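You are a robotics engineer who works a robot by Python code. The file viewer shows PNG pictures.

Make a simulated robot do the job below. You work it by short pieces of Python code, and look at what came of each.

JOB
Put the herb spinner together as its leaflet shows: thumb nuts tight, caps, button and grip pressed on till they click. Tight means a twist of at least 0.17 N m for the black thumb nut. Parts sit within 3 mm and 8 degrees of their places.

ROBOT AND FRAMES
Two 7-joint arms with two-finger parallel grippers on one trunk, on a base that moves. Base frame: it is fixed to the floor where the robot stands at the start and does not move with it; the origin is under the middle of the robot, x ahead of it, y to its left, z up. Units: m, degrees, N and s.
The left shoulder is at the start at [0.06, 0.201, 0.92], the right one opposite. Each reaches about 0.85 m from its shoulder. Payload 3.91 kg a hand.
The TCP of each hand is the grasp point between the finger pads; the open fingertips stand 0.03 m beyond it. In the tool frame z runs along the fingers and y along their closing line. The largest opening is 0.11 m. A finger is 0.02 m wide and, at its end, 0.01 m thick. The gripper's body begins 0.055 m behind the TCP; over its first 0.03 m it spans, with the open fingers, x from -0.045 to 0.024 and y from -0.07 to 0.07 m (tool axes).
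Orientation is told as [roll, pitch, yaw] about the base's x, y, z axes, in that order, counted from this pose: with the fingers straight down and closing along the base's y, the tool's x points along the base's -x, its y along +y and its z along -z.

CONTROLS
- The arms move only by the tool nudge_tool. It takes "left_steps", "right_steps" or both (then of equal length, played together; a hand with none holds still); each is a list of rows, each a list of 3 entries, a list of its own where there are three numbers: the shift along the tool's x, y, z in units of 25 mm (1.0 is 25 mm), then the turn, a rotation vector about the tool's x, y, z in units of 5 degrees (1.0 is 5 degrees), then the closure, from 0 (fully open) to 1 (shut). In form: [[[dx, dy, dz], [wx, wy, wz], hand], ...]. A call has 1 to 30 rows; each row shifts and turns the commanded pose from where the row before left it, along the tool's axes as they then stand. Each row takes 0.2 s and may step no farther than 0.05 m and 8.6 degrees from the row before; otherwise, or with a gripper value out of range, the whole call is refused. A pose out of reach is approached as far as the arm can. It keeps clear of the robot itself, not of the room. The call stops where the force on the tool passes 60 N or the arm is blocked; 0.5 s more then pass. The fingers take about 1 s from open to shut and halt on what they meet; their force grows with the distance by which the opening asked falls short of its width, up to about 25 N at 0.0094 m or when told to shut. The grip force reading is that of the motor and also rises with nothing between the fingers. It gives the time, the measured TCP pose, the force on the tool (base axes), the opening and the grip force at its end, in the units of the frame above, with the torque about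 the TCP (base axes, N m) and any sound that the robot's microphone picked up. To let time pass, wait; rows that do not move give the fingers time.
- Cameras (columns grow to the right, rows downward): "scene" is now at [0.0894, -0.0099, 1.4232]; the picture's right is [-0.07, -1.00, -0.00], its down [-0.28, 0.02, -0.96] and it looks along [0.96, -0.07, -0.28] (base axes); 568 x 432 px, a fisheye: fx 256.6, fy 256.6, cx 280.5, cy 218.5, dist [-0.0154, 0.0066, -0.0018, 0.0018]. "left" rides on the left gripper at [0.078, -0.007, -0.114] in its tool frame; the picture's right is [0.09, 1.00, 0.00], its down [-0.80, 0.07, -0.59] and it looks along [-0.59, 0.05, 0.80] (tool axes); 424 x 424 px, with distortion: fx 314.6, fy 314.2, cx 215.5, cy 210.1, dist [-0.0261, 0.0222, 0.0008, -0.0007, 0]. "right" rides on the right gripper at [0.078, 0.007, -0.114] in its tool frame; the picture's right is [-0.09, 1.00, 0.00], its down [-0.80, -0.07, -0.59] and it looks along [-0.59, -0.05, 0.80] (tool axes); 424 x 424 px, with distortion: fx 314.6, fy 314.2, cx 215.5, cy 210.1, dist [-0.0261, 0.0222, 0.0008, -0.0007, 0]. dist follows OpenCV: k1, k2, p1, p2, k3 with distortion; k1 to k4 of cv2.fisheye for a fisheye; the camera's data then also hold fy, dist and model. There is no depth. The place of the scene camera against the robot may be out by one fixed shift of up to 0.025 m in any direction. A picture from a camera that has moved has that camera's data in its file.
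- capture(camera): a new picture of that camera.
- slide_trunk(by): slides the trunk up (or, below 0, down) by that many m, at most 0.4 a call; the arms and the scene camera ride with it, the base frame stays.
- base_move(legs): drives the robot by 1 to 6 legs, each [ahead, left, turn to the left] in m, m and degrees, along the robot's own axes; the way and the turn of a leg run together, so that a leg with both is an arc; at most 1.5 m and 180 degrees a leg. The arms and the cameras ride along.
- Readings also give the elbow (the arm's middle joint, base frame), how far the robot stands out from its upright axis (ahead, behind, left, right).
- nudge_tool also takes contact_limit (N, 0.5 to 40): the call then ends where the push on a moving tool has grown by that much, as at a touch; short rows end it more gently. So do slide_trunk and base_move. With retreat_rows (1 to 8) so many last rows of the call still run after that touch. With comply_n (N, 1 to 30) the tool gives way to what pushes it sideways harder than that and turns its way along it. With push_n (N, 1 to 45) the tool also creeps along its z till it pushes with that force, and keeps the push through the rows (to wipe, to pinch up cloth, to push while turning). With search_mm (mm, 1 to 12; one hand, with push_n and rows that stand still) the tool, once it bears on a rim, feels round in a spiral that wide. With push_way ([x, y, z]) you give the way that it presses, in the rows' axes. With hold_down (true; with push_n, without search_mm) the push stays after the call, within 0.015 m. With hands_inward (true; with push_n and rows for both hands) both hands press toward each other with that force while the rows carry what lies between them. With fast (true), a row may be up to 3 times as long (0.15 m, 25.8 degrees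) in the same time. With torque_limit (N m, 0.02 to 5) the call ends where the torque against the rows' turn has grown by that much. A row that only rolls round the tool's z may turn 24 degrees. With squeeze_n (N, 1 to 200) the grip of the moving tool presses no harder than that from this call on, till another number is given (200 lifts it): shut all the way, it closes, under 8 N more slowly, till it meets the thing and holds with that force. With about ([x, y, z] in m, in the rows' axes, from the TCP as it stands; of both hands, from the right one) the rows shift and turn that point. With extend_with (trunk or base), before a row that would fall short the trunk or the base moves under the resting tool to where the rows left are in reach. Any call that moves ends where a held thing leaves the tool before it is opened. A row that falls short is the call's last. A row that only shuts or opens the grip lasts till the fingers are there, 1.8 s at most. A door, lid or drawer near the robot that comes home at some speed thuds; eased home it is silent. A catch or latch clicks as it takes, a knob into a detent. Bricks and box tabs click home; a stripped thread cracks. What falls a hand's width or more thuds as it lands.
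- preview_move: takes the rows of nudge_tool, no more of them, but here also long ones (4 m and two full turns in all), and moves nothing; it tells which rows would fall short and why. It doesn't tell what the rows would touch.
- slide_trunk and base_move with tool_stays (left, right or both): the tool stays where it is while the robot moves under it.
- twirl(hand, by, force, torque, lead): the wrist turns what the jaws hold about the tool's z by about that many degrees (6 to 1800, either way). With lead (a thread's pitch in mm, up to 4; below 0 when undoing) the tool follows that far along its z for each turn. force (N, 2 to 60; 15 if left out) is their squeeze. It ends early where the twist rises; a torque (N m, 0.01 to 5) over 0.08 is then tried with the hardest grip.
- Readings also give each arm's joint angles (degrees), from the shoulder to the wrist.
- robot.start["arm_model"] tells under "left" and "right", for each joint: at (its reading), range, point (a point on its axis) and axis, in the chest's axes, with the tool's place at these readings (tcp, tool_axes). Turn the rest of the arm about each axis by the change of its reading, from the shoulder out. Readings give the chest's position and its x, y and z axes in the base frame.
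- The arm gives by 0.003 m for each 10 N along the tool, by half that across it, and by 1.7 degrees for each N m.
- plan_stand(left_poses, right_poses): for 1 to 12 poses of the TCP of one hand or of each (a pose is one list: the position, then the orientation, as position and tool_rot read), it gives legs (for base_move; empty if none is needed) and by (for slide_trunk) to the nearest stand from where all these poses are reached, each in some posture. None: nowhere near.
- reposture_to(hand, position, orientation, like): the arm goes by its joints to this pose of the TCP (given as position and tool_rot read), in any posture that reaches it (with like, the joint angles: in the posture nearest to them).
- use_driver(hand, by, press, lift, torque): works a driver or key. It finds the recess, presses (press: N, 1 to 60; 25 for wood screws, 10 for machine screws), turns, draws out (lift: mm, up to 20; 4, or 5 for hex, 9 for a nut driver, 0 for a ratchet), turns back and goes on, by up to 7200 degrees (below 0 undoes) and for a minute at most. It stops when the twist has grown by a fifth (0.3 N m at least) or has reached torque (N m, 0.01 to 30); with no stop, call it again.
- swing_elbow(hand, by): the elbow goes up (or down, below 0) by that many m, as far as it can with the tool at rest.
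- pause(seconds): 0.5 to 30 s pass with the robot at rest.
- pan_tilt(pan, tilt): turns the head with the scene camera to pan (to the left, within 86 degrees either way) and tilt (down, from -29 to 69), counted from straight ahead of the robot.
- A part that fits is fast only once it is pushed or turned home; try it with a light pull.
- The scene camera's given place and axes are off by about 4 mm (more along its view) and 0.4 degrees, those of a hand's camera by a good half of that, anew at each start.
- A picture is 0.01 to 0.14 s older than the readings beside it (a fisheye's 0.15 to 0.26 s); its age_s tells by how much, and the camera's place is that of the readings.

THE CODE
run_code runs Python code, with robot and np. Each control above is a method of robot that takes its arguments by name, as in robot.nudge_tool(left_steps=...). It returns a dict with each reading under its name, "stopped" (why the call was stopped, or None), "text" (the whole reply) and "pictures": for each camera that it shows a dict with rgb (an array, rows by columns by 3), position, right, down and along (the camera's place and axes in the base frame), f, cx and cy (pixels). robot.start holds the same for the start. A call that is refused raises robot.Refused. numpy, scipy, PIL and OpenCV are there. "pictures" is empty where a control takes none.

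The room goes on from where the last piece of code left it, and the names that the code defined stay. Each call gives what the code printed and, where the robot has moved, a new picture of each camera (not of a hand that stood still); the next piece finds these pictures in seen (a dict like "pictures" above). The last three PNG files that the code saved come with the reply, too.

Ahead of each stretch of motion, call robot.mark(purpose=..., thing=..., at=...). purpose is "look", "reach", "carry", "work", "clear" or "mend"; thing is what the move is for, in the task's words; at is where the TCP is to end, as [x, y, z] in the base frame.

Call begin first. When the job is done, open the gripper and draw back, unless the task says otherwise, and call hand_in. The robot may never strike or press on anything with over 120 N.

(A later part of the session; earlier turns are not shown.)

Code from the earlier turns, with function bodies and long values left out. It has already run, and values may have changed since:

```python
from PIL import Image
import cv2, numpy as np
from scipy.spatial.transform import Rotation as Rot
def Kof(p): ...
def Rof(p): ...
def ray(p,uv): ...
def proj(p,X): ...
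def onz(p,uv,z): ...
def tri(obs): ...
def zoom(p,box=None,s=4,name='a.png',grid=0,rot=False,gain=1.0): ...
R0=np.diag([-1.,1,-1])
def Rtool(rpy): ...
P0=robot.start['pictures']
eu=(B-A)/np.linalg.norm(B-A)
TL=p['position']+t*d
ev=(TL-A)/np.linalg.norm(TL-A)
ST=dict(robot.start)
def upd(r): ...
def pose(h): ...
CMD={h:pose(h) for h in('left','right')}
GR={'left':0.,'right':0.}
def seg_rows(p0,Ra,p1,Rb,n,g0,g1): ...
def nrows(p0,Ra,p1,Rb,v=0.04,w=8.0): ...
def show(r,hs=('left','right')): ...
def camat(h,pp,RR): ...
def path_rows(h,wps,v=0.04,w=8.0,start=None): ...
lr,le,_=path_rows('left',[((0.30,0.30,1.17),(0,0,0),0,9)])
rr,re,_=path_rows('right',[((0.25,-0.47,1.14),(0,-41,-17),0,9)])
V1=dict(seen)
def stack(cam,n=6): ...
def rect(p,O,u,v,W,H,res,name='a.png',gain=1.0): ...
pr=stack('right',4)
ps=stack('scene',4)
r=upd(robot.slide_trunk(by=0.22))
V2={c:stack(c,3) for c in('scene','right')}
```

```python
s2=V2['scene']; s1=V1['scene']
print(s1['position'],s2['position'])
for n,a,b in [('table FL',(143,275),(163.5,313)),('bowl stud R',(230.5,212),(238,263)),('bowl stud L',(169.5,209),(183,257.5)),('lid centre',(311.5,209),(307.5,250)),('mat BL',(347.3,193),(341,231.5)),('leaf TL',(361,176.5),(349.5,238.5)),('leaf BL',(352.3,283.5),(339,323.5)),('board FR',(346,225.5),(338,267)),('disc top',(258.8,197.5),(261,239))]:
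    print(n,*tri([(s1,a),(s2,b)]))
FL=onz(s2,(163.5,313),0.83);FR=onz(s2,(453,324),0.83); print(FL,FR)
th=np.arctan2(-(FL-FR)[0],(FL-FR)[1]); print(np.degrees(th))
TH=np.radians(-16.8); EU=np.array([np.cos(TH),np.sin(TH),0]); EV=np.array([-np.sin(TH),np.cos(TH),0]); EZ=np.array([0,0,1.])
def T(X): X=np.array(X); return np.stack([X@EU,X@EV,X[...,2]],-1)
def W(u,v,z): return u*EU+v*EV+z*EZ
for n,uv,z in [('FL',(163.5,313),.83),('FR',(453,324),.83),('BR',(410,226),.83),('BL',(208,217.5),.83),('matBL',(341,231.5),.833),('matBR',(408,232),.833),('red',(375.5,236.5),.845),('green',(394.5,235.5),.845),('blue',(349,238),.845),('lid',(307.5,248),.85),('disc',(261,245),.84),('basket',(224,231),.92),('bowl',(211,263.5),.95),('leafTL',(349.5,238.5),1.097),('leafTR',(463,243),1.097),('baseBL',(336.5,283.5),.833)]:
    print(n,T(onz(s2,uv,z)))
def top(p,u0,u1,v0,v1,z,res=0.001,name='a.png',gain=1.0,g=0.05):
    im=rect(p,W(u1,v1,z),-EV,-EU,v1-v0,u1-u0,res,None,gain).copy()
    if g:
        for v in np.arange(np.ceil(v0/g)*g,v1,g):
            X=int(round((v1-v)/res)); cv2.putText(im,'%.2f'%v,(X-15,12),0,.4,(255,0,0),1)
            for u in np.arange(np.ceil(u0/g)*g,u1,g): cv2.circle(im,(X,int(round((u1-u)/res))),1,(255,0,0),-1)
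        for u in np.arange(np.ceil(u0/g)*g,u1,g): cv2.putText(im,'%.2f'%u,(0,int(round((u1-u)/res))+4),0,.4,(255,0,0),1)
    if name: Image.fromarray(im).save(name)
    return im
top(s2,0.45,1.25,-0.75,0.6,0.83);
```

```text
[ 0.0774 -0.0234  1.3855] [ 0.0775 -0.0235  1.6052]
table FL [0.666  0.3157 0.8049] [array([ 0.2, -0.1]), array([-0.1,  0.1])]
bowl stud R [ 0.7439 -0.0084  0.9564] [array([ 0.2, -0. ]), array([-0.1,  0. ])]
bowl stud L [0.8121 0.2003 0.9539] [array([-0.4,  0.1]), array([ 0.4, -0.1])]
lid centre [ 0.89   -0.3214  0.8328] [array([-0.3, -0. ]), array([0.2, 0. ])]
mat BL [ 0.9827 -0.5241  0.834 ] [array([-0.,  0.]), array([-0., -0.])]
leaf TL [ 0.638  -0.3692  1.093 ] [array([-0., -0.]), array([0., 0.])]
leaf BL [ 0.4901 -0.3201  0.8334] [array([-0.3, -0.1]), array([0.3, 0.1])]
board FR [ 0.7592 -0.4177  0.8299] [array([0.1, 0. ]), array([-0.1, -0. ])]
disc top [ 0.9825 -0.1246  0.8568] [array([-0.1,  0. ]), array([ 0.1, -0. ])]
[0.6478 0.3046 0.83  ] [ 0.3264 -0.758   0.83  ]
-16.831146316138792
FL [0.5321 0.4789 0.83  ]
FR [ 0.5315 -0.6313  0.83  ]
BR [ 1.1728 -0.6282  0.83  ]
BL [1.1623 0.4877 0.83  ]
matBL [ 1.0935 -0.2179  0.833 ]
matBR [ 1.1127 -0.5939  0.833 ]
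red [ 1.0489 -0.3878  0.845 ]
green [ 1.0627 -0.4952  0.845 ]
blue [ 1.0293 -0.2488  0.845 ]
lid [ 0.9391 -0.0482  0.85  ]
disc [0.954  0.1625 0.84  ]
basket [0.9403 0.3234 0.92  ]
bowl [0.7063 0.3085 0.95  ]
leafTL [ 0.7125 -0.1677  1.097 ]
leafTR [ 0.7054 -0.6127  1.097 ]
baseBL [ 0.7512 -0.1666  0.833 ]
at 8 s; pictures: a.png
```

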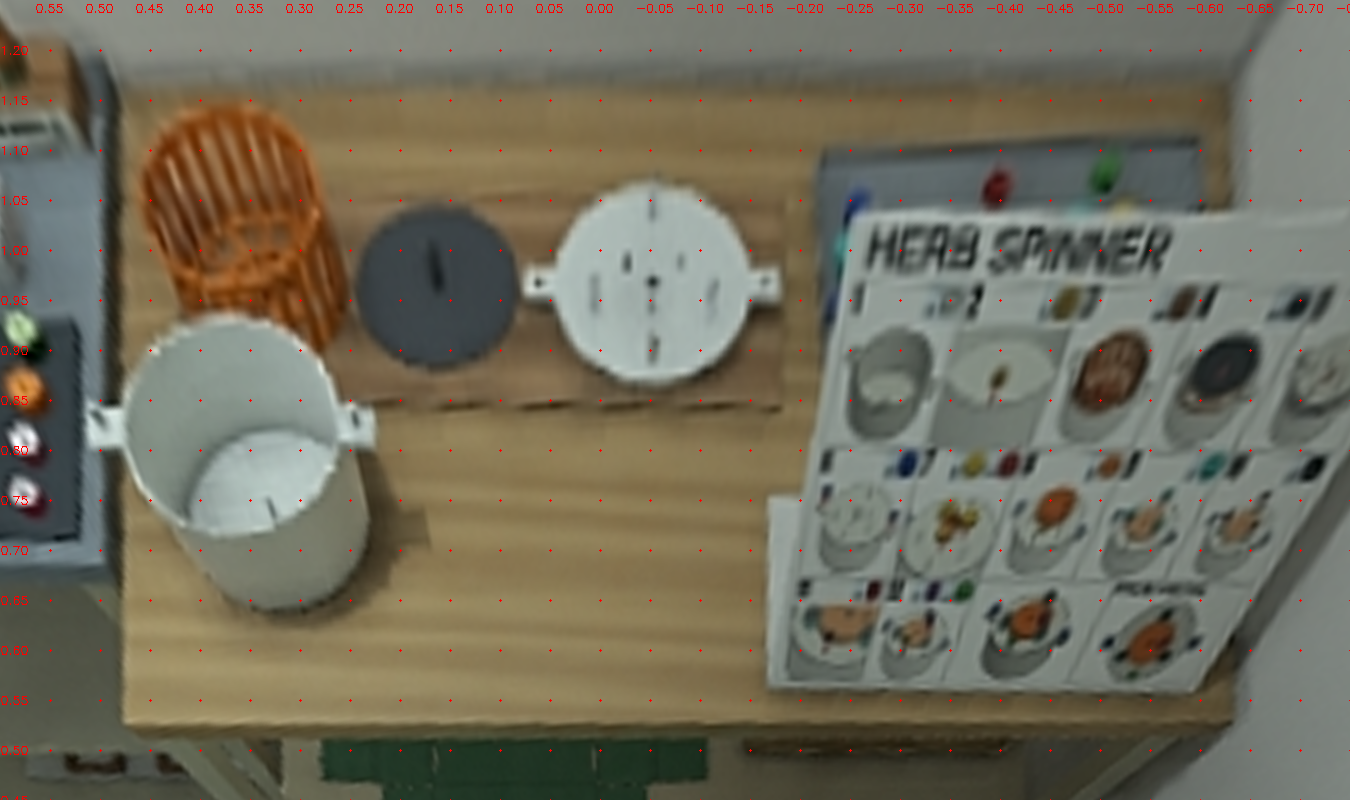

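```python
AM=robot.start['arm_model']
def fk_chest(h,q):
    m=AM[h]; dq=np.radians(np.array(q)-np.array(m['at'])); R=np.eye(3); t=np.zeros(3); pts=[];axs=[]
    for i in range(7):
        a=np.array(m['axis'][i]); a=a/np.linalg.norm(a); p=np.array(m['point'][i])
        pts.append(R@p+t); axs.append(R@a)
        Ri=Rot.from_rotvec(a*dq[i]).as_matrix(); t=R@(p-Ri@p)+t; R=R@Ri
    return R@np.array(m['tcp'])+t, R@np.array(m['tool_axes']).T, np.array(pts),np.array(axs)
def chest(): return np.array(ST['chest position']),np.array(ST['chest axes']).T
def fk(h,q,ch=None):
    c,Rc=ch if ch is not None else chest(); p,R,pts,axs=fk_chest(h,q); return Rc@p+c,Rc@R,pts@Rc.T+c,axs@Rc.T
for h in('left','right'):
    p,R,pts,axs=fk(h,ST[h+'_joint angles']); print(p,ST[h+'_position'],pts[3],ST[h+'_elbow']); print(np.linalg.norm(pts[3]-pts[1]),np.linalg.norm(pts[5]-pts[3]),np.linalg.norm(p-pts[5]))
    p,R,pts,axs=fk_chest(h,[0]*7); print(pts,axs,p,R)
for X in [(0.25,0,0.3),(0.27,0,0.3),(0.3,0,0.3),(0.25,-0.2,0.3),(0.25,0.2,0.3)]: print(X,proj(P0['right'],X),proj(P0['left'],X))
def ps_(u,v,z,rpy): return list(map(float,W(u,v,z)))+list(rpy)
for poses in ([ps_(1.06,-0.5,0.87,(0,0,-17))],[ps_(1.06,-0.39,0.87,(0,0,-17))],[ps_(0.95,-0.25,0.87,(0,0,-17))],[ps_(0.95,0.16,0.87,(0,0,-17))],[ps_(1.0,0.16,0.87,(0,0,-17))],[ps_(1.1,0.16,0.87,(0,0,-17))],[ps_(1.03,-0.25,0.87,(0,0,-17)),ps_(0.715,0.31,1.0,(0,0,-17))]):
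    try: r=robot.plan_stand(right_poses=poses); print(r['text'])
    except Exception as e: print('ERR',e)
```

```text
[0.2976 0.3005 1.391 ] [0.2988, 0.299, 1.3917] [0.0185 0.2333 1.4734] [0.0182, 0.2325, 1.4747]
0.3379846262148709 0.31198479714659655 0.20500034090433228
[[ 0.0594  0.1469 -0.151 ]
 [ 0.0593  0.2022  0.0001]
 [ 0.0592  0.2371  0.0953]
 [ 0.059   0.3184  0.3175]
 [ 0.059   0.3527  0.4112]
 [ 0.0588  0.4256  0.6105]
 [ 0.0587  0.4496  0.6762]] [[-0.0007  0.3437  0.9391]
 [ 0.0004  0.9391 -0.3437]
 [ 0.0008 -0.3437 -0.9391]
 [ 0.0003  0.9391 -0.3437]
 [ 0.0007 -0.3437 -0.9391]
 [ 0.0003  0.9391 -0.3437]
 [ 0.0007 -0.3436 -0.9391]] [0.0586 0.496  0.803 ] [[ 1.      0.0003 -0.0007]
 [-0.      0.9391  0.3436]
 [ 0.0008 -0.3436  0.9391]]
[ 0.2464 -0.4712  1.3615] [0.2486, -0.4717, 1.3602] [-0.1434 -0.341   1.3711] [-0.1427, -0.343, 1.3741]
0.3380769891336824 0.31193816952001974 0.2050003338100345
[[ 0.0594 -0.1455 -0.1508]
 [ 0.0593 -0.2006  0.0004]
 [ 0.0592 -0.2352  0.0958]
 [ 0.0591 -0.3162  0.3181]
 [ 0.059  -0.3504  0.4118]
 [ 0.0588 -0.423   0.6112]
 [ 0.0587 -0.4469  0.677 ]] [[ 0.0007  0.3421 -0.9397]
 [-0.0002  0.9397  0.3421]
 [-0.0008 -0.3421  0.9397]
 [-0.0002  0.9397  0.3421]
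 [-0.0008 -0.3421  0.9397]
 [-0.0002  0.9397  0.3421]
 [-0.0008 -0.3421  0.9397]] [ 0.0585 -0.4931  0.8038] [[ 1.     -0.0002 -0.0008]
 [-0.      0.9397 -0.3421]
 [ 0.0008  0.3421  0.9397]]
(0.25, 0, 0.3) [359.254    1.6552] [228.0753  -8.845 ]
(0.27, 0, 0.3) [357.8277  10.8831] [227.2318   0.3492]
(0.3, 0, 0.3) [355.7845  24.2017] [226.011   13.6413]
(0.25, -0.2, 0.3) [280.4952   9.6429] [150.2304 -17.2923]
(0.25, 0.2, 0.3) [440.8861  -7.3813] [303.8108  -0.5242]
legs: None
by: None
legs: None
by: None
legs: [[0.15, -0.3, 0.0], [0.0, 0.0, 60.0]]
by: 0.0
legs: [[0.225, 0.0, 0.0], [0.0, 0.0, 60.0]]
by: 0.0
legs: [[0.225, 0.0, 0.0], [0.0, 0.0, 60.0]]
by: 0.0
legs: None
by: None
legs: [[0.15, -0.3, 0.0], [0.0, 0.0, 60.0]]
by: 0.0
at 8 s; pictures: scene
```

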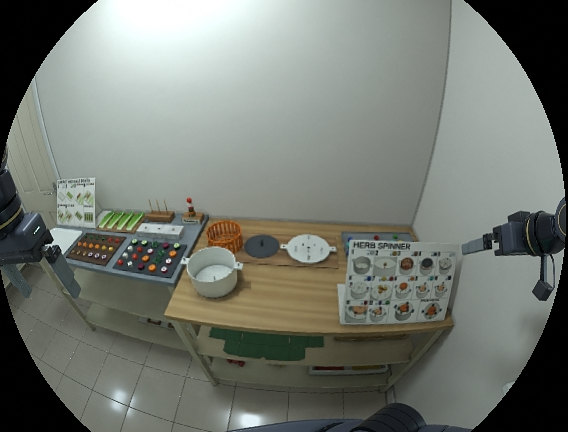

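```python
import time
def stand_of(r):
    if not r.get('legs') and r.get('legs') is None: return None
    x,y,hd=ST['robot x, y, heading']; hd=np.radians(hd)
    for a,l,t in r['legs']:
        x+=a*np.cos(hd)-l*np.sin(hd); y+=a*np.sin(hd)+l*np.cos(hd); hd+=np.radians(t)
    return T(np.array([x,y,0]))[:2].round(3),round(np.degrees(hd-TH),1),r['by']
t0=time.time()
for hand,u,v in [('right',1.02,-0.4),('right',1.04,-0.35),('right',1.06,-0.3),('right',1.06,-0.1),('right',1.08,-0.1),('right',1.06,0.1),('right',1.04,0.2),('right',1.07,0.3),('right',0.9,-0.5),('right',0.85,0),('right',0.88,0.1),('left',0.85,0.1),('left',1.0,0.1),('left',1.05,0.1),('left',1.05,-0.3),('left',1.05,-0.45)]:
    r=robot.plan_stand(**{hand+'_poses':[ps_(u,v,0.87,(0,0,-17))]}); print(hand,u,v,r['legs'],stand_of(r),round(time.time()-t0,1))
    if time.time()-t0>60: break
for u in (0.8,0.84,0.88,0.92):
    r=robot.plan_stand(left_poses=[ps_(u,0.2,0.87,(0,0,-17))],right_poses=[ps_(u,-0.1,0.87,(0,0,-17))]); print(u,r['legs'],stand_of(r))
```

```text
right 1.02 -0.4 [[0.15, -0.3, 0.0], [0.0, 0.0, 30.0]] (array([ 0.228, -0.241]), np.float64(47.0), 0.0) 0.4
right 1.04 -0.35 [[0.15, -0.3, 0.0], [0.0, 0.0, 60.0]] (array([ 0.228, -0.241]), np.float64(77.0), 0.0) 1.1
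right 1.06 -0.3 None None 1.6
right 1.06 -0.1 None None 2.0
right 1.08 -0.1 None None 2.5
right 1.06 0.1 None None 3.2
right 1.04 0.2 None None 3.8
right 1.07 0.3 None None 4.5
right 0.9 -0.5 [[0.15, -0.3, 0.0], [0.0, 0.0, 15.0]] (array([ 0.228, -0.241]), np.float64(32.0), 0.0) 4.9
right 0.85 0 [[0.225, 0.0, 0.0], [0.0, 0.0, 15.0]] (array([0.212, 0.067]), np.float64(32.0), 0.0) 5.6
right 0.88 0.1 [[0.225, 0.0, 0.0], [0.0, 0.0, 30.0]] (array([0.212, 0.067]), np.float64(47.0), 0.0) 6.3
left 0.85 0.1 [[0.15, -0.075, 0.0], [0.0, 0.0, -60.0]] (array([ 0.162, -0.026]), np.float64(-43.0), 0.0) 7.0
left 1.0 0.1 [[0.225, 0.0, 0.0], [0.0, 0.0, -90.0]] (array([0.212, 0.067]), np.float64(-73.0), 0.0) 7.7
left 1.05 0.1 None None 8.2
left 1.05 -0.3 [[0.15, -0.3, 0.0], [0.0, 0.0, -90.0]] (array([ 0.228, -0.241]), np.float64(-73.0), 0.0) 8.7
left 1.05 -0.45 None None 9.2
0.8 [[0.225, 0.0, 0.0], [0.0, 0.0, -15.0]] (array([0.212, 0.067]), np.float64(2.0), -0.1)
0.84 [[0.225, 0.0, 0.0], [0.0, 0.0, -15.0]] (array([0.212, 0.067]), np.float64(2.0), 0.0)
0.88 [[0.225, 0.0, 0.0], [0.0, 0.0, -15.0]] (array([0.212, 0.067]), np.float64(2.0), -0.1)
0.92 None None
at 8 s; pictures: scene
```

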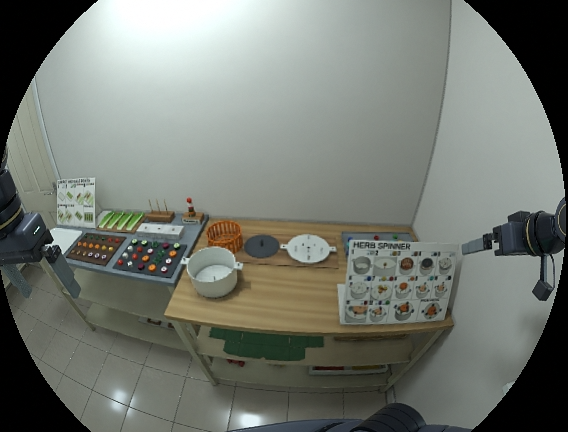

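```python
print('FL foot',T(onz(P0['left'],(281,109),0)),T(onz(s2,(213,385),0)),T(onz(V1['left'],(203,106),0)))
print('FR foot',T(onz(P0['right'],(116,50),0)),T(onz(s2,(390,390),0)))
zoom(s2,(160,300,470,432),4,'a.png',20,gain=1.8)
zoom(P0['right'],(0,0,424,180),3,'b.png',20,gain=1.5)
zoom(V1['left'],(0,0,424,260),3,'c.png',20,gain=1.3)
```

```text
FL foot [0.5301 0.4451 0.    ] [0.529  0.4603 0.    ] [0.5326 0.4533 0.    ]
FR foot [ 0.5458 -0.6078  0.    ] [ 0.5418 -0.6549  0.    ]
at 8 s; pictures: a.png, b.png, c.png
```

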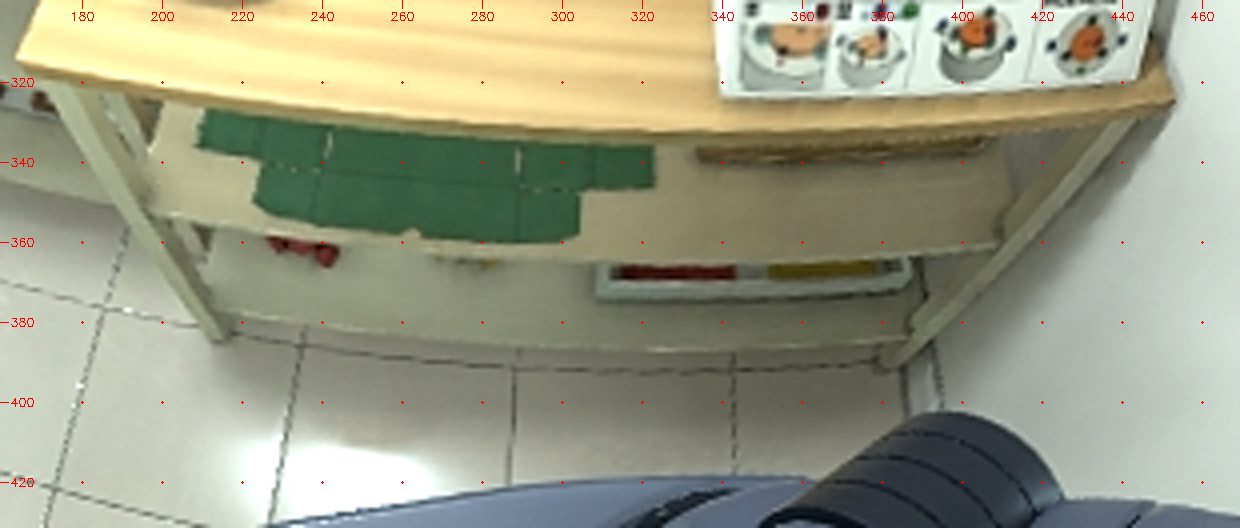

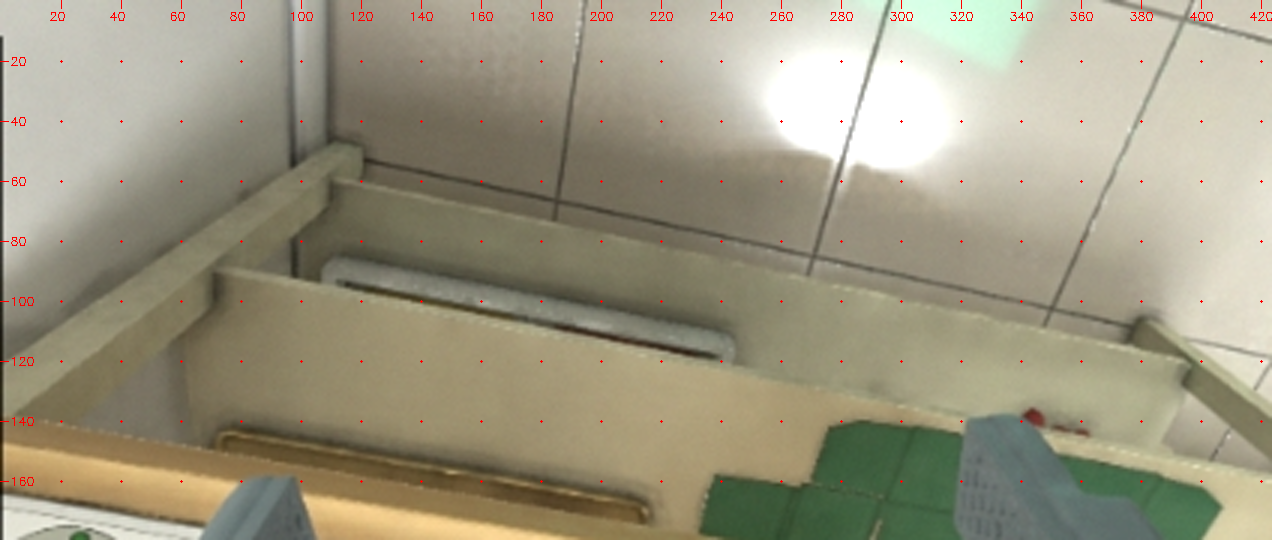

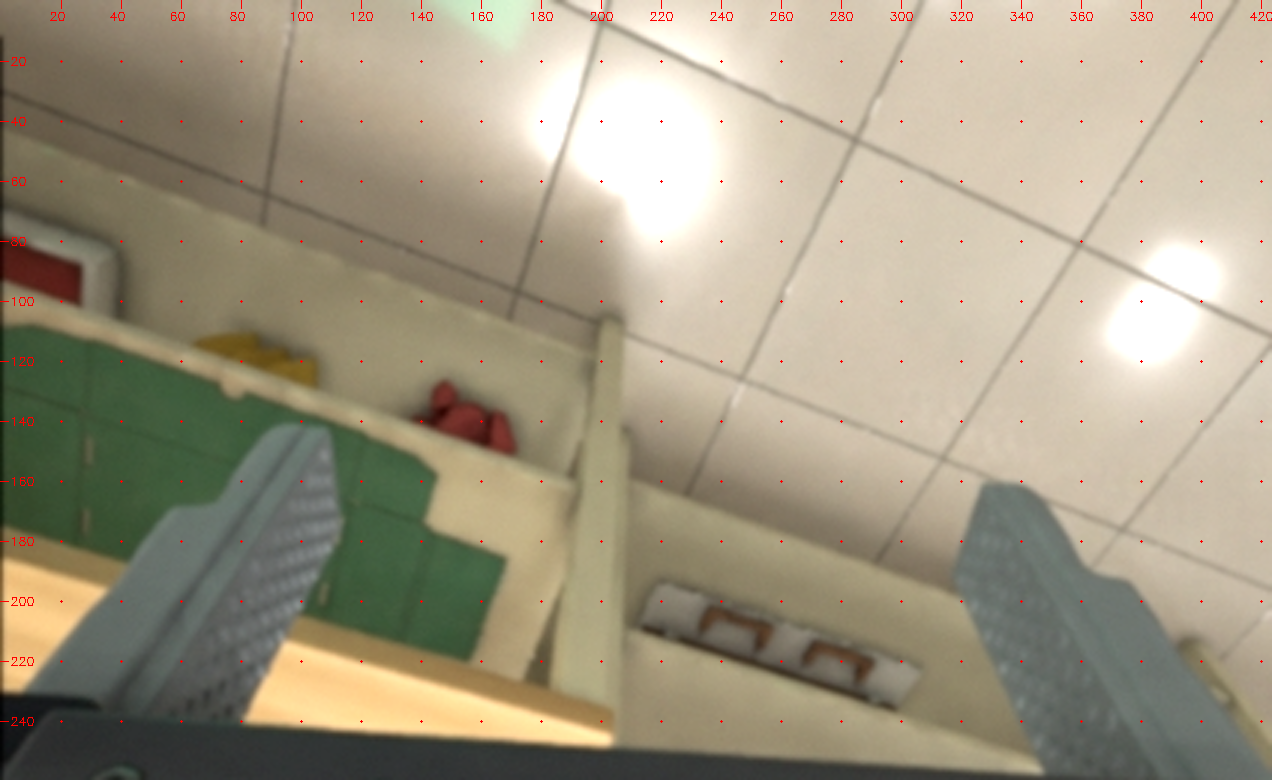

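```python
L1,L2,L3=0.338,0.312,0.205
def Rz(a): c,s=np.cos(a),np.sin(a); return np.array([[c,-s,0],[s,c,0],[0,0,1.]])
def Ry(a): c,s=np.cos(a),np.sin(a); return np.array([[c,0,s],[0,1,0],[-s,0,c]])
def Rx(a): c,s=np.cos(a),np.sin(a); return np.array([[1,0,0],[0,c,-s],[0,s,c]])
LOC={'right':(np.array([0.0593,-0.2006,0.0004]),Rx(np.radians(20)),np.array([-1,1,1,1,1,1,1.])),'left':(np.array([0.0593,0.2022,0.0]),Rx(np.radians(-20.1)),np.array([1,1,-1,1,-1,1,-1.]))}
LIM=np.array(AM['right']['range'])
def zyz(R):
    b=np.arctan2(np.hypot(R[0,2],R[1,2]),R[2,2]); a=np.arctan2(R[1,2],R[0,2]); c=np.arctan2(R[2,1],-R[2,0])
    wr=lambda x:(x+np.pi)%(2*np.pi)-np.pi
    return [(a,b,c),(wr(a+np.pi),-b,wr(c+np.pi))]
def ik(h,p,R,ch,sw):
    """p,R, chest in one frame; sw=0: elbow highest. returns list of q, and S,E,Wr"""
    c,Rc=ch; s0,Rl,sg=LOC[h]; S=c+Rc@s0; Wr=p-L3*R[:,2]; d=Wr-S; D=np.linalg.norm(d)
    if D>L1+L2-1e-4: return [],S,None,Wr
    n=d/D; a=(L1**2-L2**2+D*D)/(2*D); hh=np.sqrt(max(L1**2-a*a,0)); up=EZ-n*n[2]; up/=np.linalg.norm(up); sd=np.cross(n,up)
    E=S+a*n+hh*(np.cos(sw)*up+np.sin(sw)*sd)
    z3=(E-S)/L1; f=(Wr-E)/L2; q4=np.arccos(np.clip(z3@f,-1,1)); x3=f-z3*(f@z3); x3/=np.linalg.norm(x3)
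    R3=np.stack([x3,np.cross(z3,x3),z3],1); B=Rc@Rl; out=[]
    for A in zyz(B.T@R3):
        for C in zyz((R3@Ry(q4)).T@R):
            out.append(np.degrees(np.array([*A,q4,*C]))*sg)
    return out,S,E,Wr
def margin(q): return np.min(np.minimum(q-LIM[:,0],LIM[:,1]-q))
LF=np.array([0.565,-0.165,0.83]); LU=np.array([0,-0.45,0]); LV=np.array([0.15,0,0.267])
def dleaf(X):
    d=X-LF; a=np.clip(d@LU/(LU@LU),0,1); b=np.clip(d@LV/(LV@LV),0,1); return np.linalg.norm(d-a[:,None]*LU-b[:,None]*LV,axis=1)
def armclear(S,E,Wr,p):
    t=np.linspace(0,1,15)[:,None]; return min(dleaf(S+t*(E-S)).min(),dleaf(E+t*(Wr-E)).min(),dleaf(Wr+t*(p-Wr)).min())
def chT(u,v,hd,z=1.14): return np.array([u,v,z]),Rz(np.radians(hd))
def best(h,p,R,ch,sws=np.arange(-60,61,15)):
    b=None
    for sw in sws:
        qs,S,E,Wr=ik(h,np.array(p),R,ch,np.radians(sw))
        for q in qs:
            m=margin(q)
            if m<2: continue
            cl=armclear(S,E,Wr,np.array(p)); sc=min(cl,0.15)+min(m,15)*0.001
            if b is None or sc>b[0]: b=(sc,round(cl,3),int(sw),q.round(0))
    return b
qs,S,E,Wr=ik('right',*pose('right'),chest(),0.9); print(qs,E)
for st in [(0.26,-0.25,75),(0.26,-0.1,75),(0.26,-0.15,60),(0.26,-0.15,90),(0.26,0.0,60)]:
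    print('stand',st); ch=chT(*st); S=ch[0]+ch[1]@LOC['right'][0]
    for tg in [(1.06,-0.5,0.87),(1.05,-0.39,0.87),(1.03,-0.25,0.87),(0.9,-0.25,0.87),(0.9,-0.4,0.87),(0.9,-0.53,0.87),(0.715,0.31,0.87),(0.715,0.42,1.0),(0.945,0.3,0.93)]:
        yaw=np.degrees(np.arctan2(tg[1]-S[1],tg[0]-S[0]))
        for pit in (0,10,20,30,40):
            b=best('right',tg,Rtool((0,-pit,yaw)),ch)
            if b: print('  ',tg,'pitch',pit,b[1:]); break
        else: print('  ',tg,'none')
```

```text
[array([-165.2225,   32.8596,  166.8448,   93.5143,  -12.2498,   68.7648,  -20.3611]), array([-165.2225,   32.8596,  166.8448,   93.5143,  167.7502,  -68.7648,  159.6389]), array([ 14.7775, -32.8596, -13.1552,  93.5143, -12.2498,  68.7648, -20.3611]), array([ 14.7775, -32.8596, -13.1552,  93.5143, 167.7502, -68.7648, 159.6389])] [-0.1182 -0.2542  1.4223]
stand (0.26, -0.25, 75)
   (1.06, -0.5, 0.87) pitch 0 (np.float64(0.041), 0, array([99., 71.,  3., 11.,  0., 78., -0.]))
   (1.05, -0.39, 0.87) pitch 0 (np.float64(0.107), 0, array([89., 55., -0., 44., -0., 61.,  0.]))
   (1.03, -0.25, 0.87) pitch 0 (np.float64(0.132), 0, array([72., 49., -6., 59., -0., 52.,  0.]))
   (0.9, -0.25, 0.87) pitch 0 (np.float64(0.147), 0, array([69., 34., -9., 96.,  0., 31., -0.]))
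   (0.9, -0.4, 0.87) pitch 0 (np.float64(0.148), -30, array([ 67.,  43., -43.,  89.,  46.,  44., -32.]))
   (0.9, -0.53, 0.87) pitch 0 (np.float64(0.139), -30, array([ 90.,  47., -32.,  74.,  40.,  51., -24.]))
   (0.715, 0.31, 0.87) pitch 0 (np.float64(0.229), -60, array([ -9.,  89., -79.,  40.,  64.,  74., -19.]))
   (0.715, 0.42, 1.0) pitch 20 (np.float64(0.226), -60, array([ -6.,  82., -81.,  19.,  63.,  70.,  -9.]))
   (0.945, 0.3, 0.93) pitch 30 (np.float64(0.19), -60, array([ 10.,  81., -80.,  34.,  72.,  50., -20.]))
stand (0.26, -0.1, 75)
   (1.06, -0.5, 0.87) pitch 30 (np.float64(0.084), 0, array([112.,  63.,   7.,  34.,   0.,  34.,  -0.]))
   (1.05, -0.39, 0.87) pitch 10 (np.float64(0.093), 0, array([104.,  60.,   5.,  35.,  -0.,  55.,   0.]))
   (1.03, -0.25, 0.87) pitch 0 (np.float64(0.122), -15, array([ 83.,  53., -18.,  51.,  18.,  58.,  -8.]))
   (0.9, -0.25, 0.87) pitch 0 (np.float64(0.148), -30, array([ 67.,  43., -43.,  89.,  46.,  44., -32.]))
   (0.9, -0.4, 0.87) pitch 0 (np.float64(0.136), -30, array([ 94.,  48., -31.,  70.,  39.,  52., -22.]))
   (0.9, -0.53, 0.87) pitch 0 (np.float64(0.092), -30, array([114.,  62., -22.,  37.,  33.,  67., -10.]))
   (0.715, 0.31, 0.87) pitch 0 (np.float64(0.246), -60, array([-22.,  84., -80.,  85.,  73.,  64., -43.]))
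   (0.715, 0.42, 1.0) pitch 0 (np.float64(0.246), -60, array([-19.,  77., -85.,  56.,  60.,  82., -25.]))
   (0.945, 0.3, 0.93) pitch 0 (np.float64(0.241), -60, array([ 16.,  76., -80.,  36.,  61.,  80., -16.]))
stand (0.26, -0.15, 60)
   (1.06, -0.5, 0.87) pitch 10 (np.float64(0.069), 0, array([86., 65., -1., 24., -0., 62.,  0.]))
   (1.05, -0.39, 0.87) pitch 0 (np.float64(0.092), 0, array([76., 60., -5., 35., -0., 66.,  0.]))
   (1.03, -0.25, 0.87) pitch 0 (np.float64(0.129), 0, array([ 60.,  52., -11.,  57.,  -0.,  54.,   0.]))
   (0.9, -0.25, 0.87) pitch 0 (np.float64(0.146), -15, array([ 42.,  41., -36.,  94.,  27.,  35., -20.]))
   (0.9, -0.4, 0.87) pitch 0 (np.float64(0.146), -30, array([ 57.,  46., -46.,  84.,  43.,  46., -29.]))
   (0.9, -0.53, 0.87) pitch 0 (np.float64(0.13), -30, array([ 80.,  51., -36.,  64.,  37.,  55., -20.]))
   (0.715, 0.31, 0.87) pitch 0 (np.float64(0.241), -60, array([-28.,  92., -78.,  57.,  66.,  70., -27.]))
   (0.715, 0.42, 1.0) pitch 10 (np.float64(0.237), -60, array([-21.,  85., -81.,  24.,  61.,  79., -11.]))
   (0.945, 0.3, 0.93) pitch 20 (np.float64(0.206), -60, array([ -2.,  84., -81.,  33.,  67.,  61., -17.]))
stand (0.26, -0.15, 90)
   (1.06, -0.5, 0.87) pitch 30 (np.float64(0.067), -15, array([123.,  68.,  -4.,  28.,  19.,  37.,  -6.]))
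   (1.05, -0.39, 0.87) pitch 10 (np.float64(0.078), -15, array([116.,  65.,  -6.,  29.,  17.,  59.,  -5.]))
   (1.03, -0.25, 0.87) pitch 0 (np.float64(0.117), -15, array([101.,  55., -11.,  48.,  17.,  60.,  -7.]))
   (0.9, -0.25, 0.87) pitch 0 (np.float64(0.145), -30, array([ 87.,  42., -35.,  87.,  45.,  45., -31.]))
   (0.9, -0.4, 0.87) pitch 0 (np.float64(0.134), -30, array([113.,  50., -24.,  67.,  38.,  54., -21.]))
   (0.9, -0.53, 0.87) pitch 0 (np.float64(0.07), -45, array([127.,  69., -33.,  32.,  48.,  72., -12.]))
   (0.715, 0.31, 0.87) pitch 0 (np.float64(0.254), -60, array([ -7.,  79., -82.,  85.,  73.,  64., -43.]))
   (0.715, 0.42, 1.0) pitch 0 (np.float64(0.254), -60, array([ -5.,  72., -87.,  56.,  60.,  82., -25.]))
   (0.945, 0.3, 0.93) pitch 0 (np.float64(0.248), -60, array([ 33.,  71., -78.,  34.,  61.,  81., -15.]))
stand (0.26, 0.0, 60)
   (1.06, -0.5, 0.87) pitch 40 (np.float64(0.068), 0, array([98., 66.,  3., 31., -0., 23.,  0.]))
   (1.05, -0.39, 0.87) pitch 10 (np.float64(0.041), 0, array([90., 70.,  0., 12.,  0., 68., -0.]))
   (1.03, -0.25, 0.87) pitch 0 (np.float64(0.125), -60, array([ 59.,  68., -70.,  43.,  64.,  73., -20.]))
   (0.9, -0.25, 0.87) pitch 0 (np.float64(0.146), -30, array([ 57.,  46., -46.,  84.,  43.,  46., -29.]))
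   (0.9, -0.4, 0.87) pitch 0 (np.float64(0.127), -30, array([ 83.,  52., -34.,  60.,  36.,  57., -18.]))
   (0.9, -0.53, 0.87) pitch 10 (np.float64(0.079), -30, array([100.,  62., -27.,  36.,  35.,  58., -11.]))
   (0.715, 0.31, 0.87) pitch 0 (np.float64(0.267), -60, array([-36.,  88., -79.,  94.,  76.,  62., -48.]))
   (0.715, 0.42, 1.0) pitch 0 (np.float64(0.267), -60, array([-37.,  80., -85.,  69.,  61.,  79., -31.]))
   (0.945, 0.3, 0.93) pitch 0 (np.float64(0.267), -60, array([  0.,  79., -82.,  48.,  63.,  77., -22.]))
at 8 s; pictures: none, as the robot has not moved
```

```python
def leg_to(u,v,hd):
    x,y,h0=ST['robot x, y, heading']; tgt=W(u,v,0); d=Rz(-np.radians(h0))[:2,:2]@(tgt[:2]-np.array([x,y])); th=np.radians(hd)+TH-np.radians(h0)
    if abs(th)>1e-3:
        Vm=np.array([[np.sin(th),-(1-np.cos(th))],[1-np.cos(th),np.sin(th)]])/th; d=np.linalg.solve(Vm,d)
    return [float(d[0]),float(d[1]),float(np.degrees(th))]
lg=leg_to(0.24,-0.13,68); print(lg)
robot.mark(purpose='reach',thing='brass bush',at=list(map(float,W(0.77,-0.07,1.36))))
r=upd(robot.base_move(legs=[lg])); show(r); print(r['robot x, y, heading'],T(np.array(r['chest position'])),r['stands out'])
r=upd(robot.pan_tilt(pan=-68,tilt=50)); print(r['robot x, y, heading'],r['chest position'],r['chest axes'])
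```

```text
[0.0932462575499639, -0.2701104106328929, 51.00000000000001]
t 10.5 stopped: None
left p [0.1486, 0.2224, 1.392] rot [-0.1, 0.1, 50.8] F [-0.3, -0.6, 0.8] M [-0.02, -0.04, -0.03] w 0.11 gf 0.1 q [-115.4, 16.2, -125.2, 72.4, -7.2, 113.2, -13.5] elb [0.0268, -0.0348, 1.4707]
right p [0.7158, -0.3038, 1.3624] rot [0.1, -41.1, 33.9] F [-0.2, -0.6, 0.0] M [0.03, 0.0, 0.03] w 0.1099 gf 0.0 q [-14.5, -38.1, -18.6, 93.6, -34.6, 76.6, -1.9] elb [0.3679, -0.5228, 1.3725]
[0.1926, -0.1978, 50.8] [ 0.2433 -0.1336  1.1397] [0.344, 0.287, 0.37, 0.542]
[0.1924, -0.1978, 50.8] [0.1947, -0.1985, 1.1397] [[0.6312, 0.7756, -0.0001], [-0.7756, 0.6312, 0.0005], [0.0004, -0.0002, 1.0]]
at 12 s; pictures: scene, right, left
```

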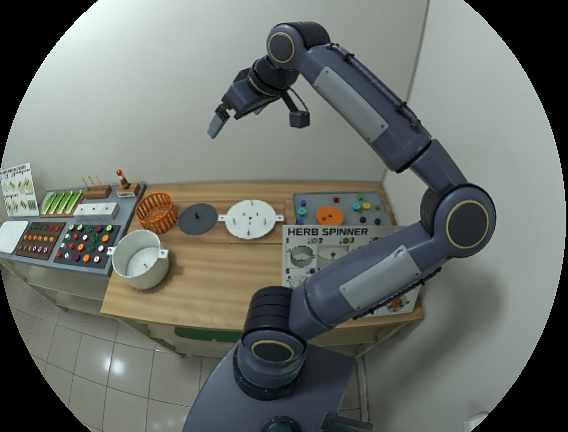

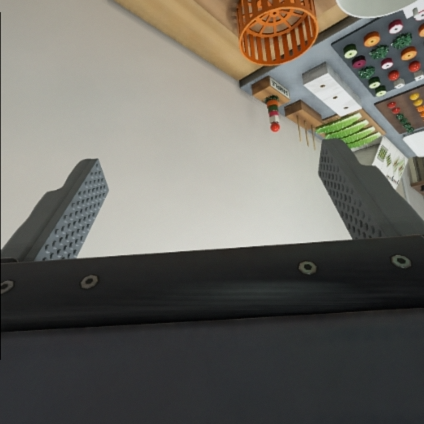

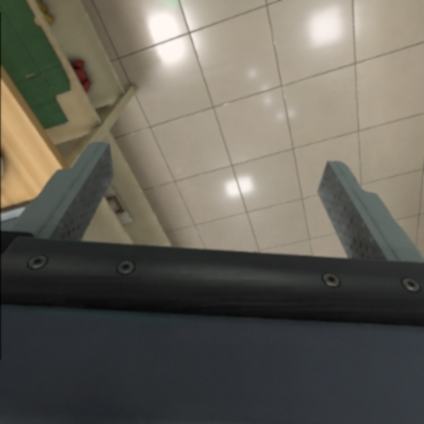

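```python
s3=stack('scene',5); V3={'scene':s3,'right':stack('right',2)}
print(T(s3['position']))
zoom(s3,(280,180,410,240),10,'a.png',10,gain=1.3)
top(s3,0.55,1.2,-0.65,0.5,0.84,0.0008,'b.png',1.2);
for h in('left','right'): CMD[h]=pose(h)
```

```text
[ 0.326  -0.162   1.5784]
at 12 s; pictures: a.png, b.png
```

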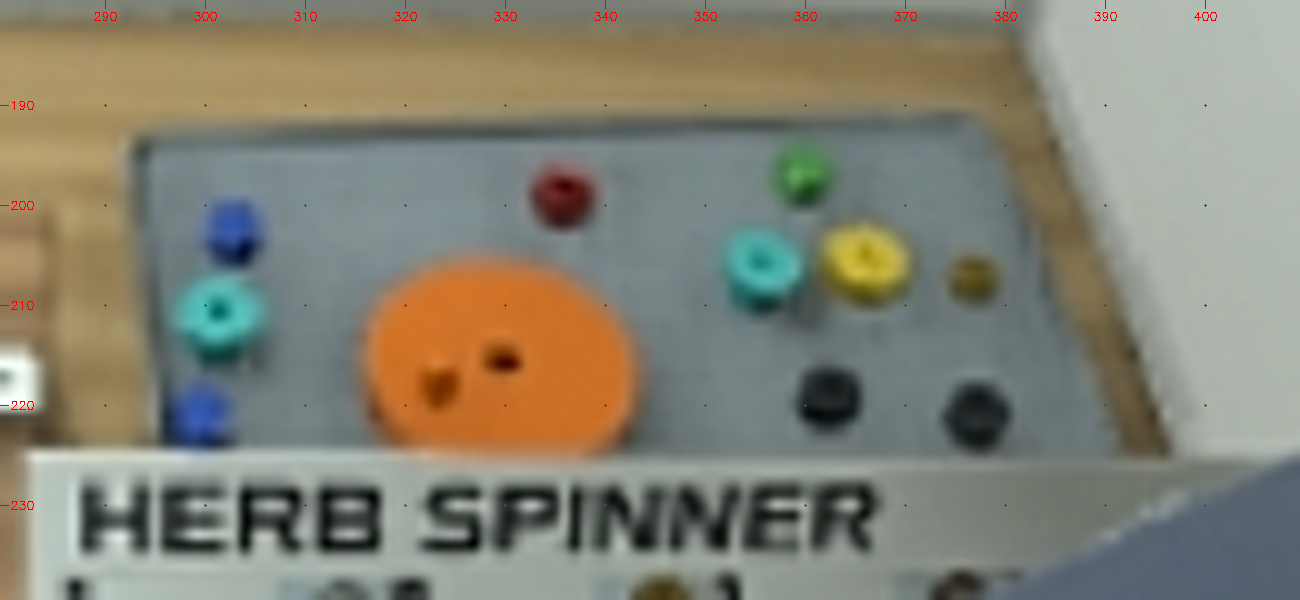

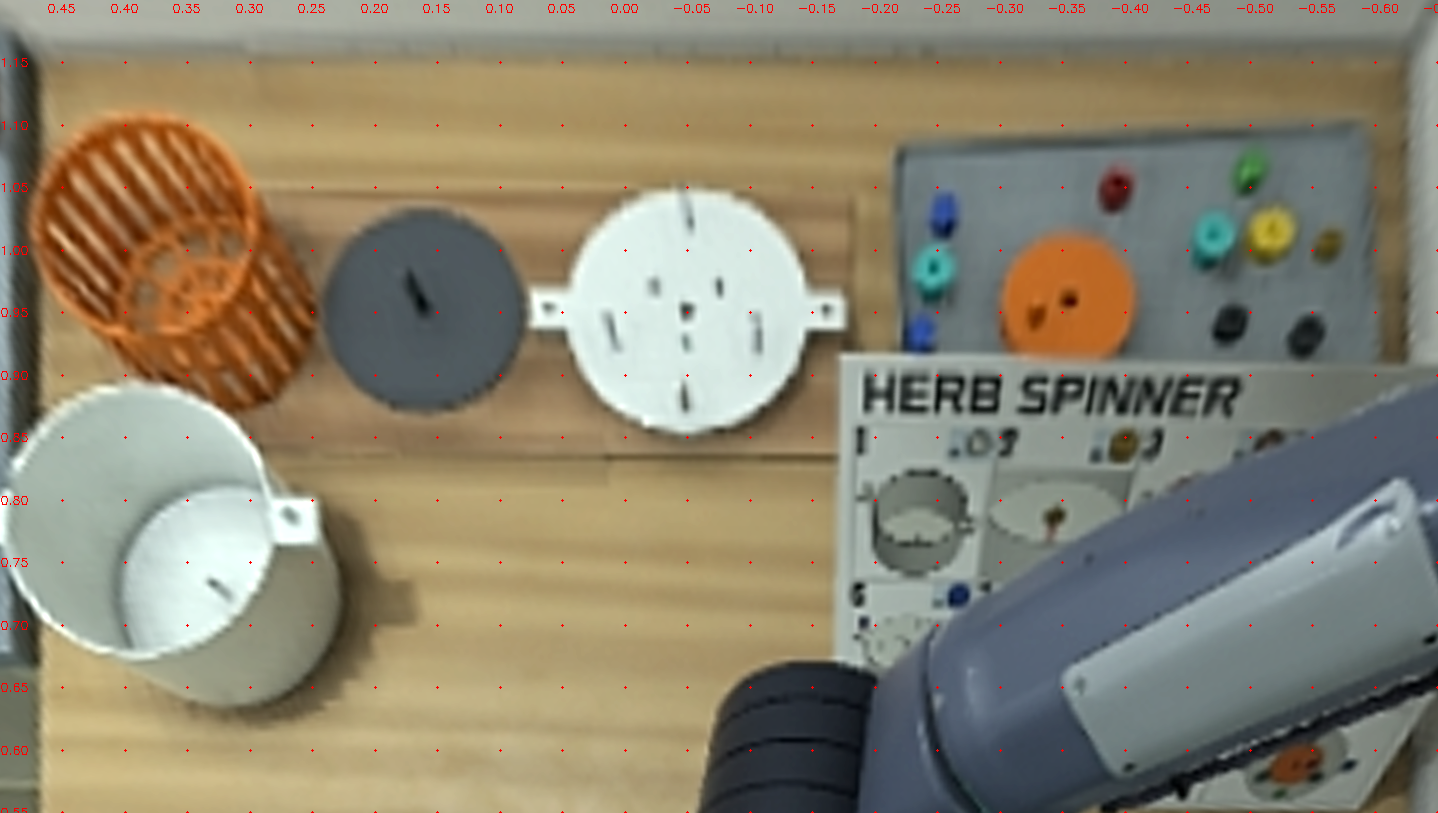

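```python
THD=np.degrees(TH)
def RT(yaw,pitch=0,roll=0): return Rtool((roll,-pitch,yaw+THD))   # table-frame yaw; pitch>0: fingers point away from the camera side
def mv(h,wps,v=0.04,w=8.0,prev=False,quiet=False,**kw):
    rows,end,g=path_rows(h,wps,v,w)
    if prev:
        t=robot.preview_move(**{h+'_steps':rows})['text']
        if 'every row is in reach' not in t: print(t); return None
    r=upd(robot.nudge_tool(**{h+'_steps':rows},**kw)); GR[h]=g
    CMD[h]=end if (r['stopped'] is None and 'push_n' not in kw) else pose(h)
    if not quiet: rep(r,h)
    return r
def rep(r,h='right'):
    p,R=pose(h); e=Rot.from_matrix(Rz(-TH)@R@R0.T).as_euler('xyz',degrees=True)
    print('t',r.get('time'),'stop:',r['stopped'],'| T',T(p),'rpy',e.round(1),'err',((T(p)-T(CMD[h][0]))*1000).round(1),'F',T(np.array(r[h+'_ft_force'])).round(1),'M',T(np.array(r[h+'_moment'])).round(2),'w',r[h+'_grip_width'],'gf',r[h+'_grip_force'])
    print('   q',r[h+'_joint angles'],'elb',T(np.array(r[h+'_elbow'])).round(3),'chest',T(np.array(r['chest position'])).round(3))
    known=set(robot.start.keys())
    for k,v in r.items():
        if k not in known and 'joints allow' not in k: print('  ',k,':',v)
def L(x): return [float(a) for a in x]
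tgt=W(0.86,-0.39,1.15)
robot.mark(purpose='reach',thing='brass bush',at=L(tgt))
r=mv('right',[(tgt,RT(-5,-4),0)],prev=True)
V4=stack('right',4); zoom(V4,(0,0,424,260),3.5,'a.png',rot=True)
top(V4,0.72,1.15,-0.66,-0.16,0.84,0.0004,'b.png',1.1);
```

```text
t 14.6 stop: None | T [ 0.8627 -0.3902  1.1505] rpy [ 0.   4.1 -5.1] err [ 2.7 -0.2  0.5] F [ 0.4  0.2 -0.6] M [-0.02 -0.01 -0.02] w 0.1099 gf 0.2
   q [-31.2, -35.3, -87.6, 70.9, -44.2, 92.2, 3.5] elb [ 0.563 -0.381  1.361] chest [ 0.245 -0.134  1.14 ]
at 15 s; pictures: scene, right, a.png, b.png
```

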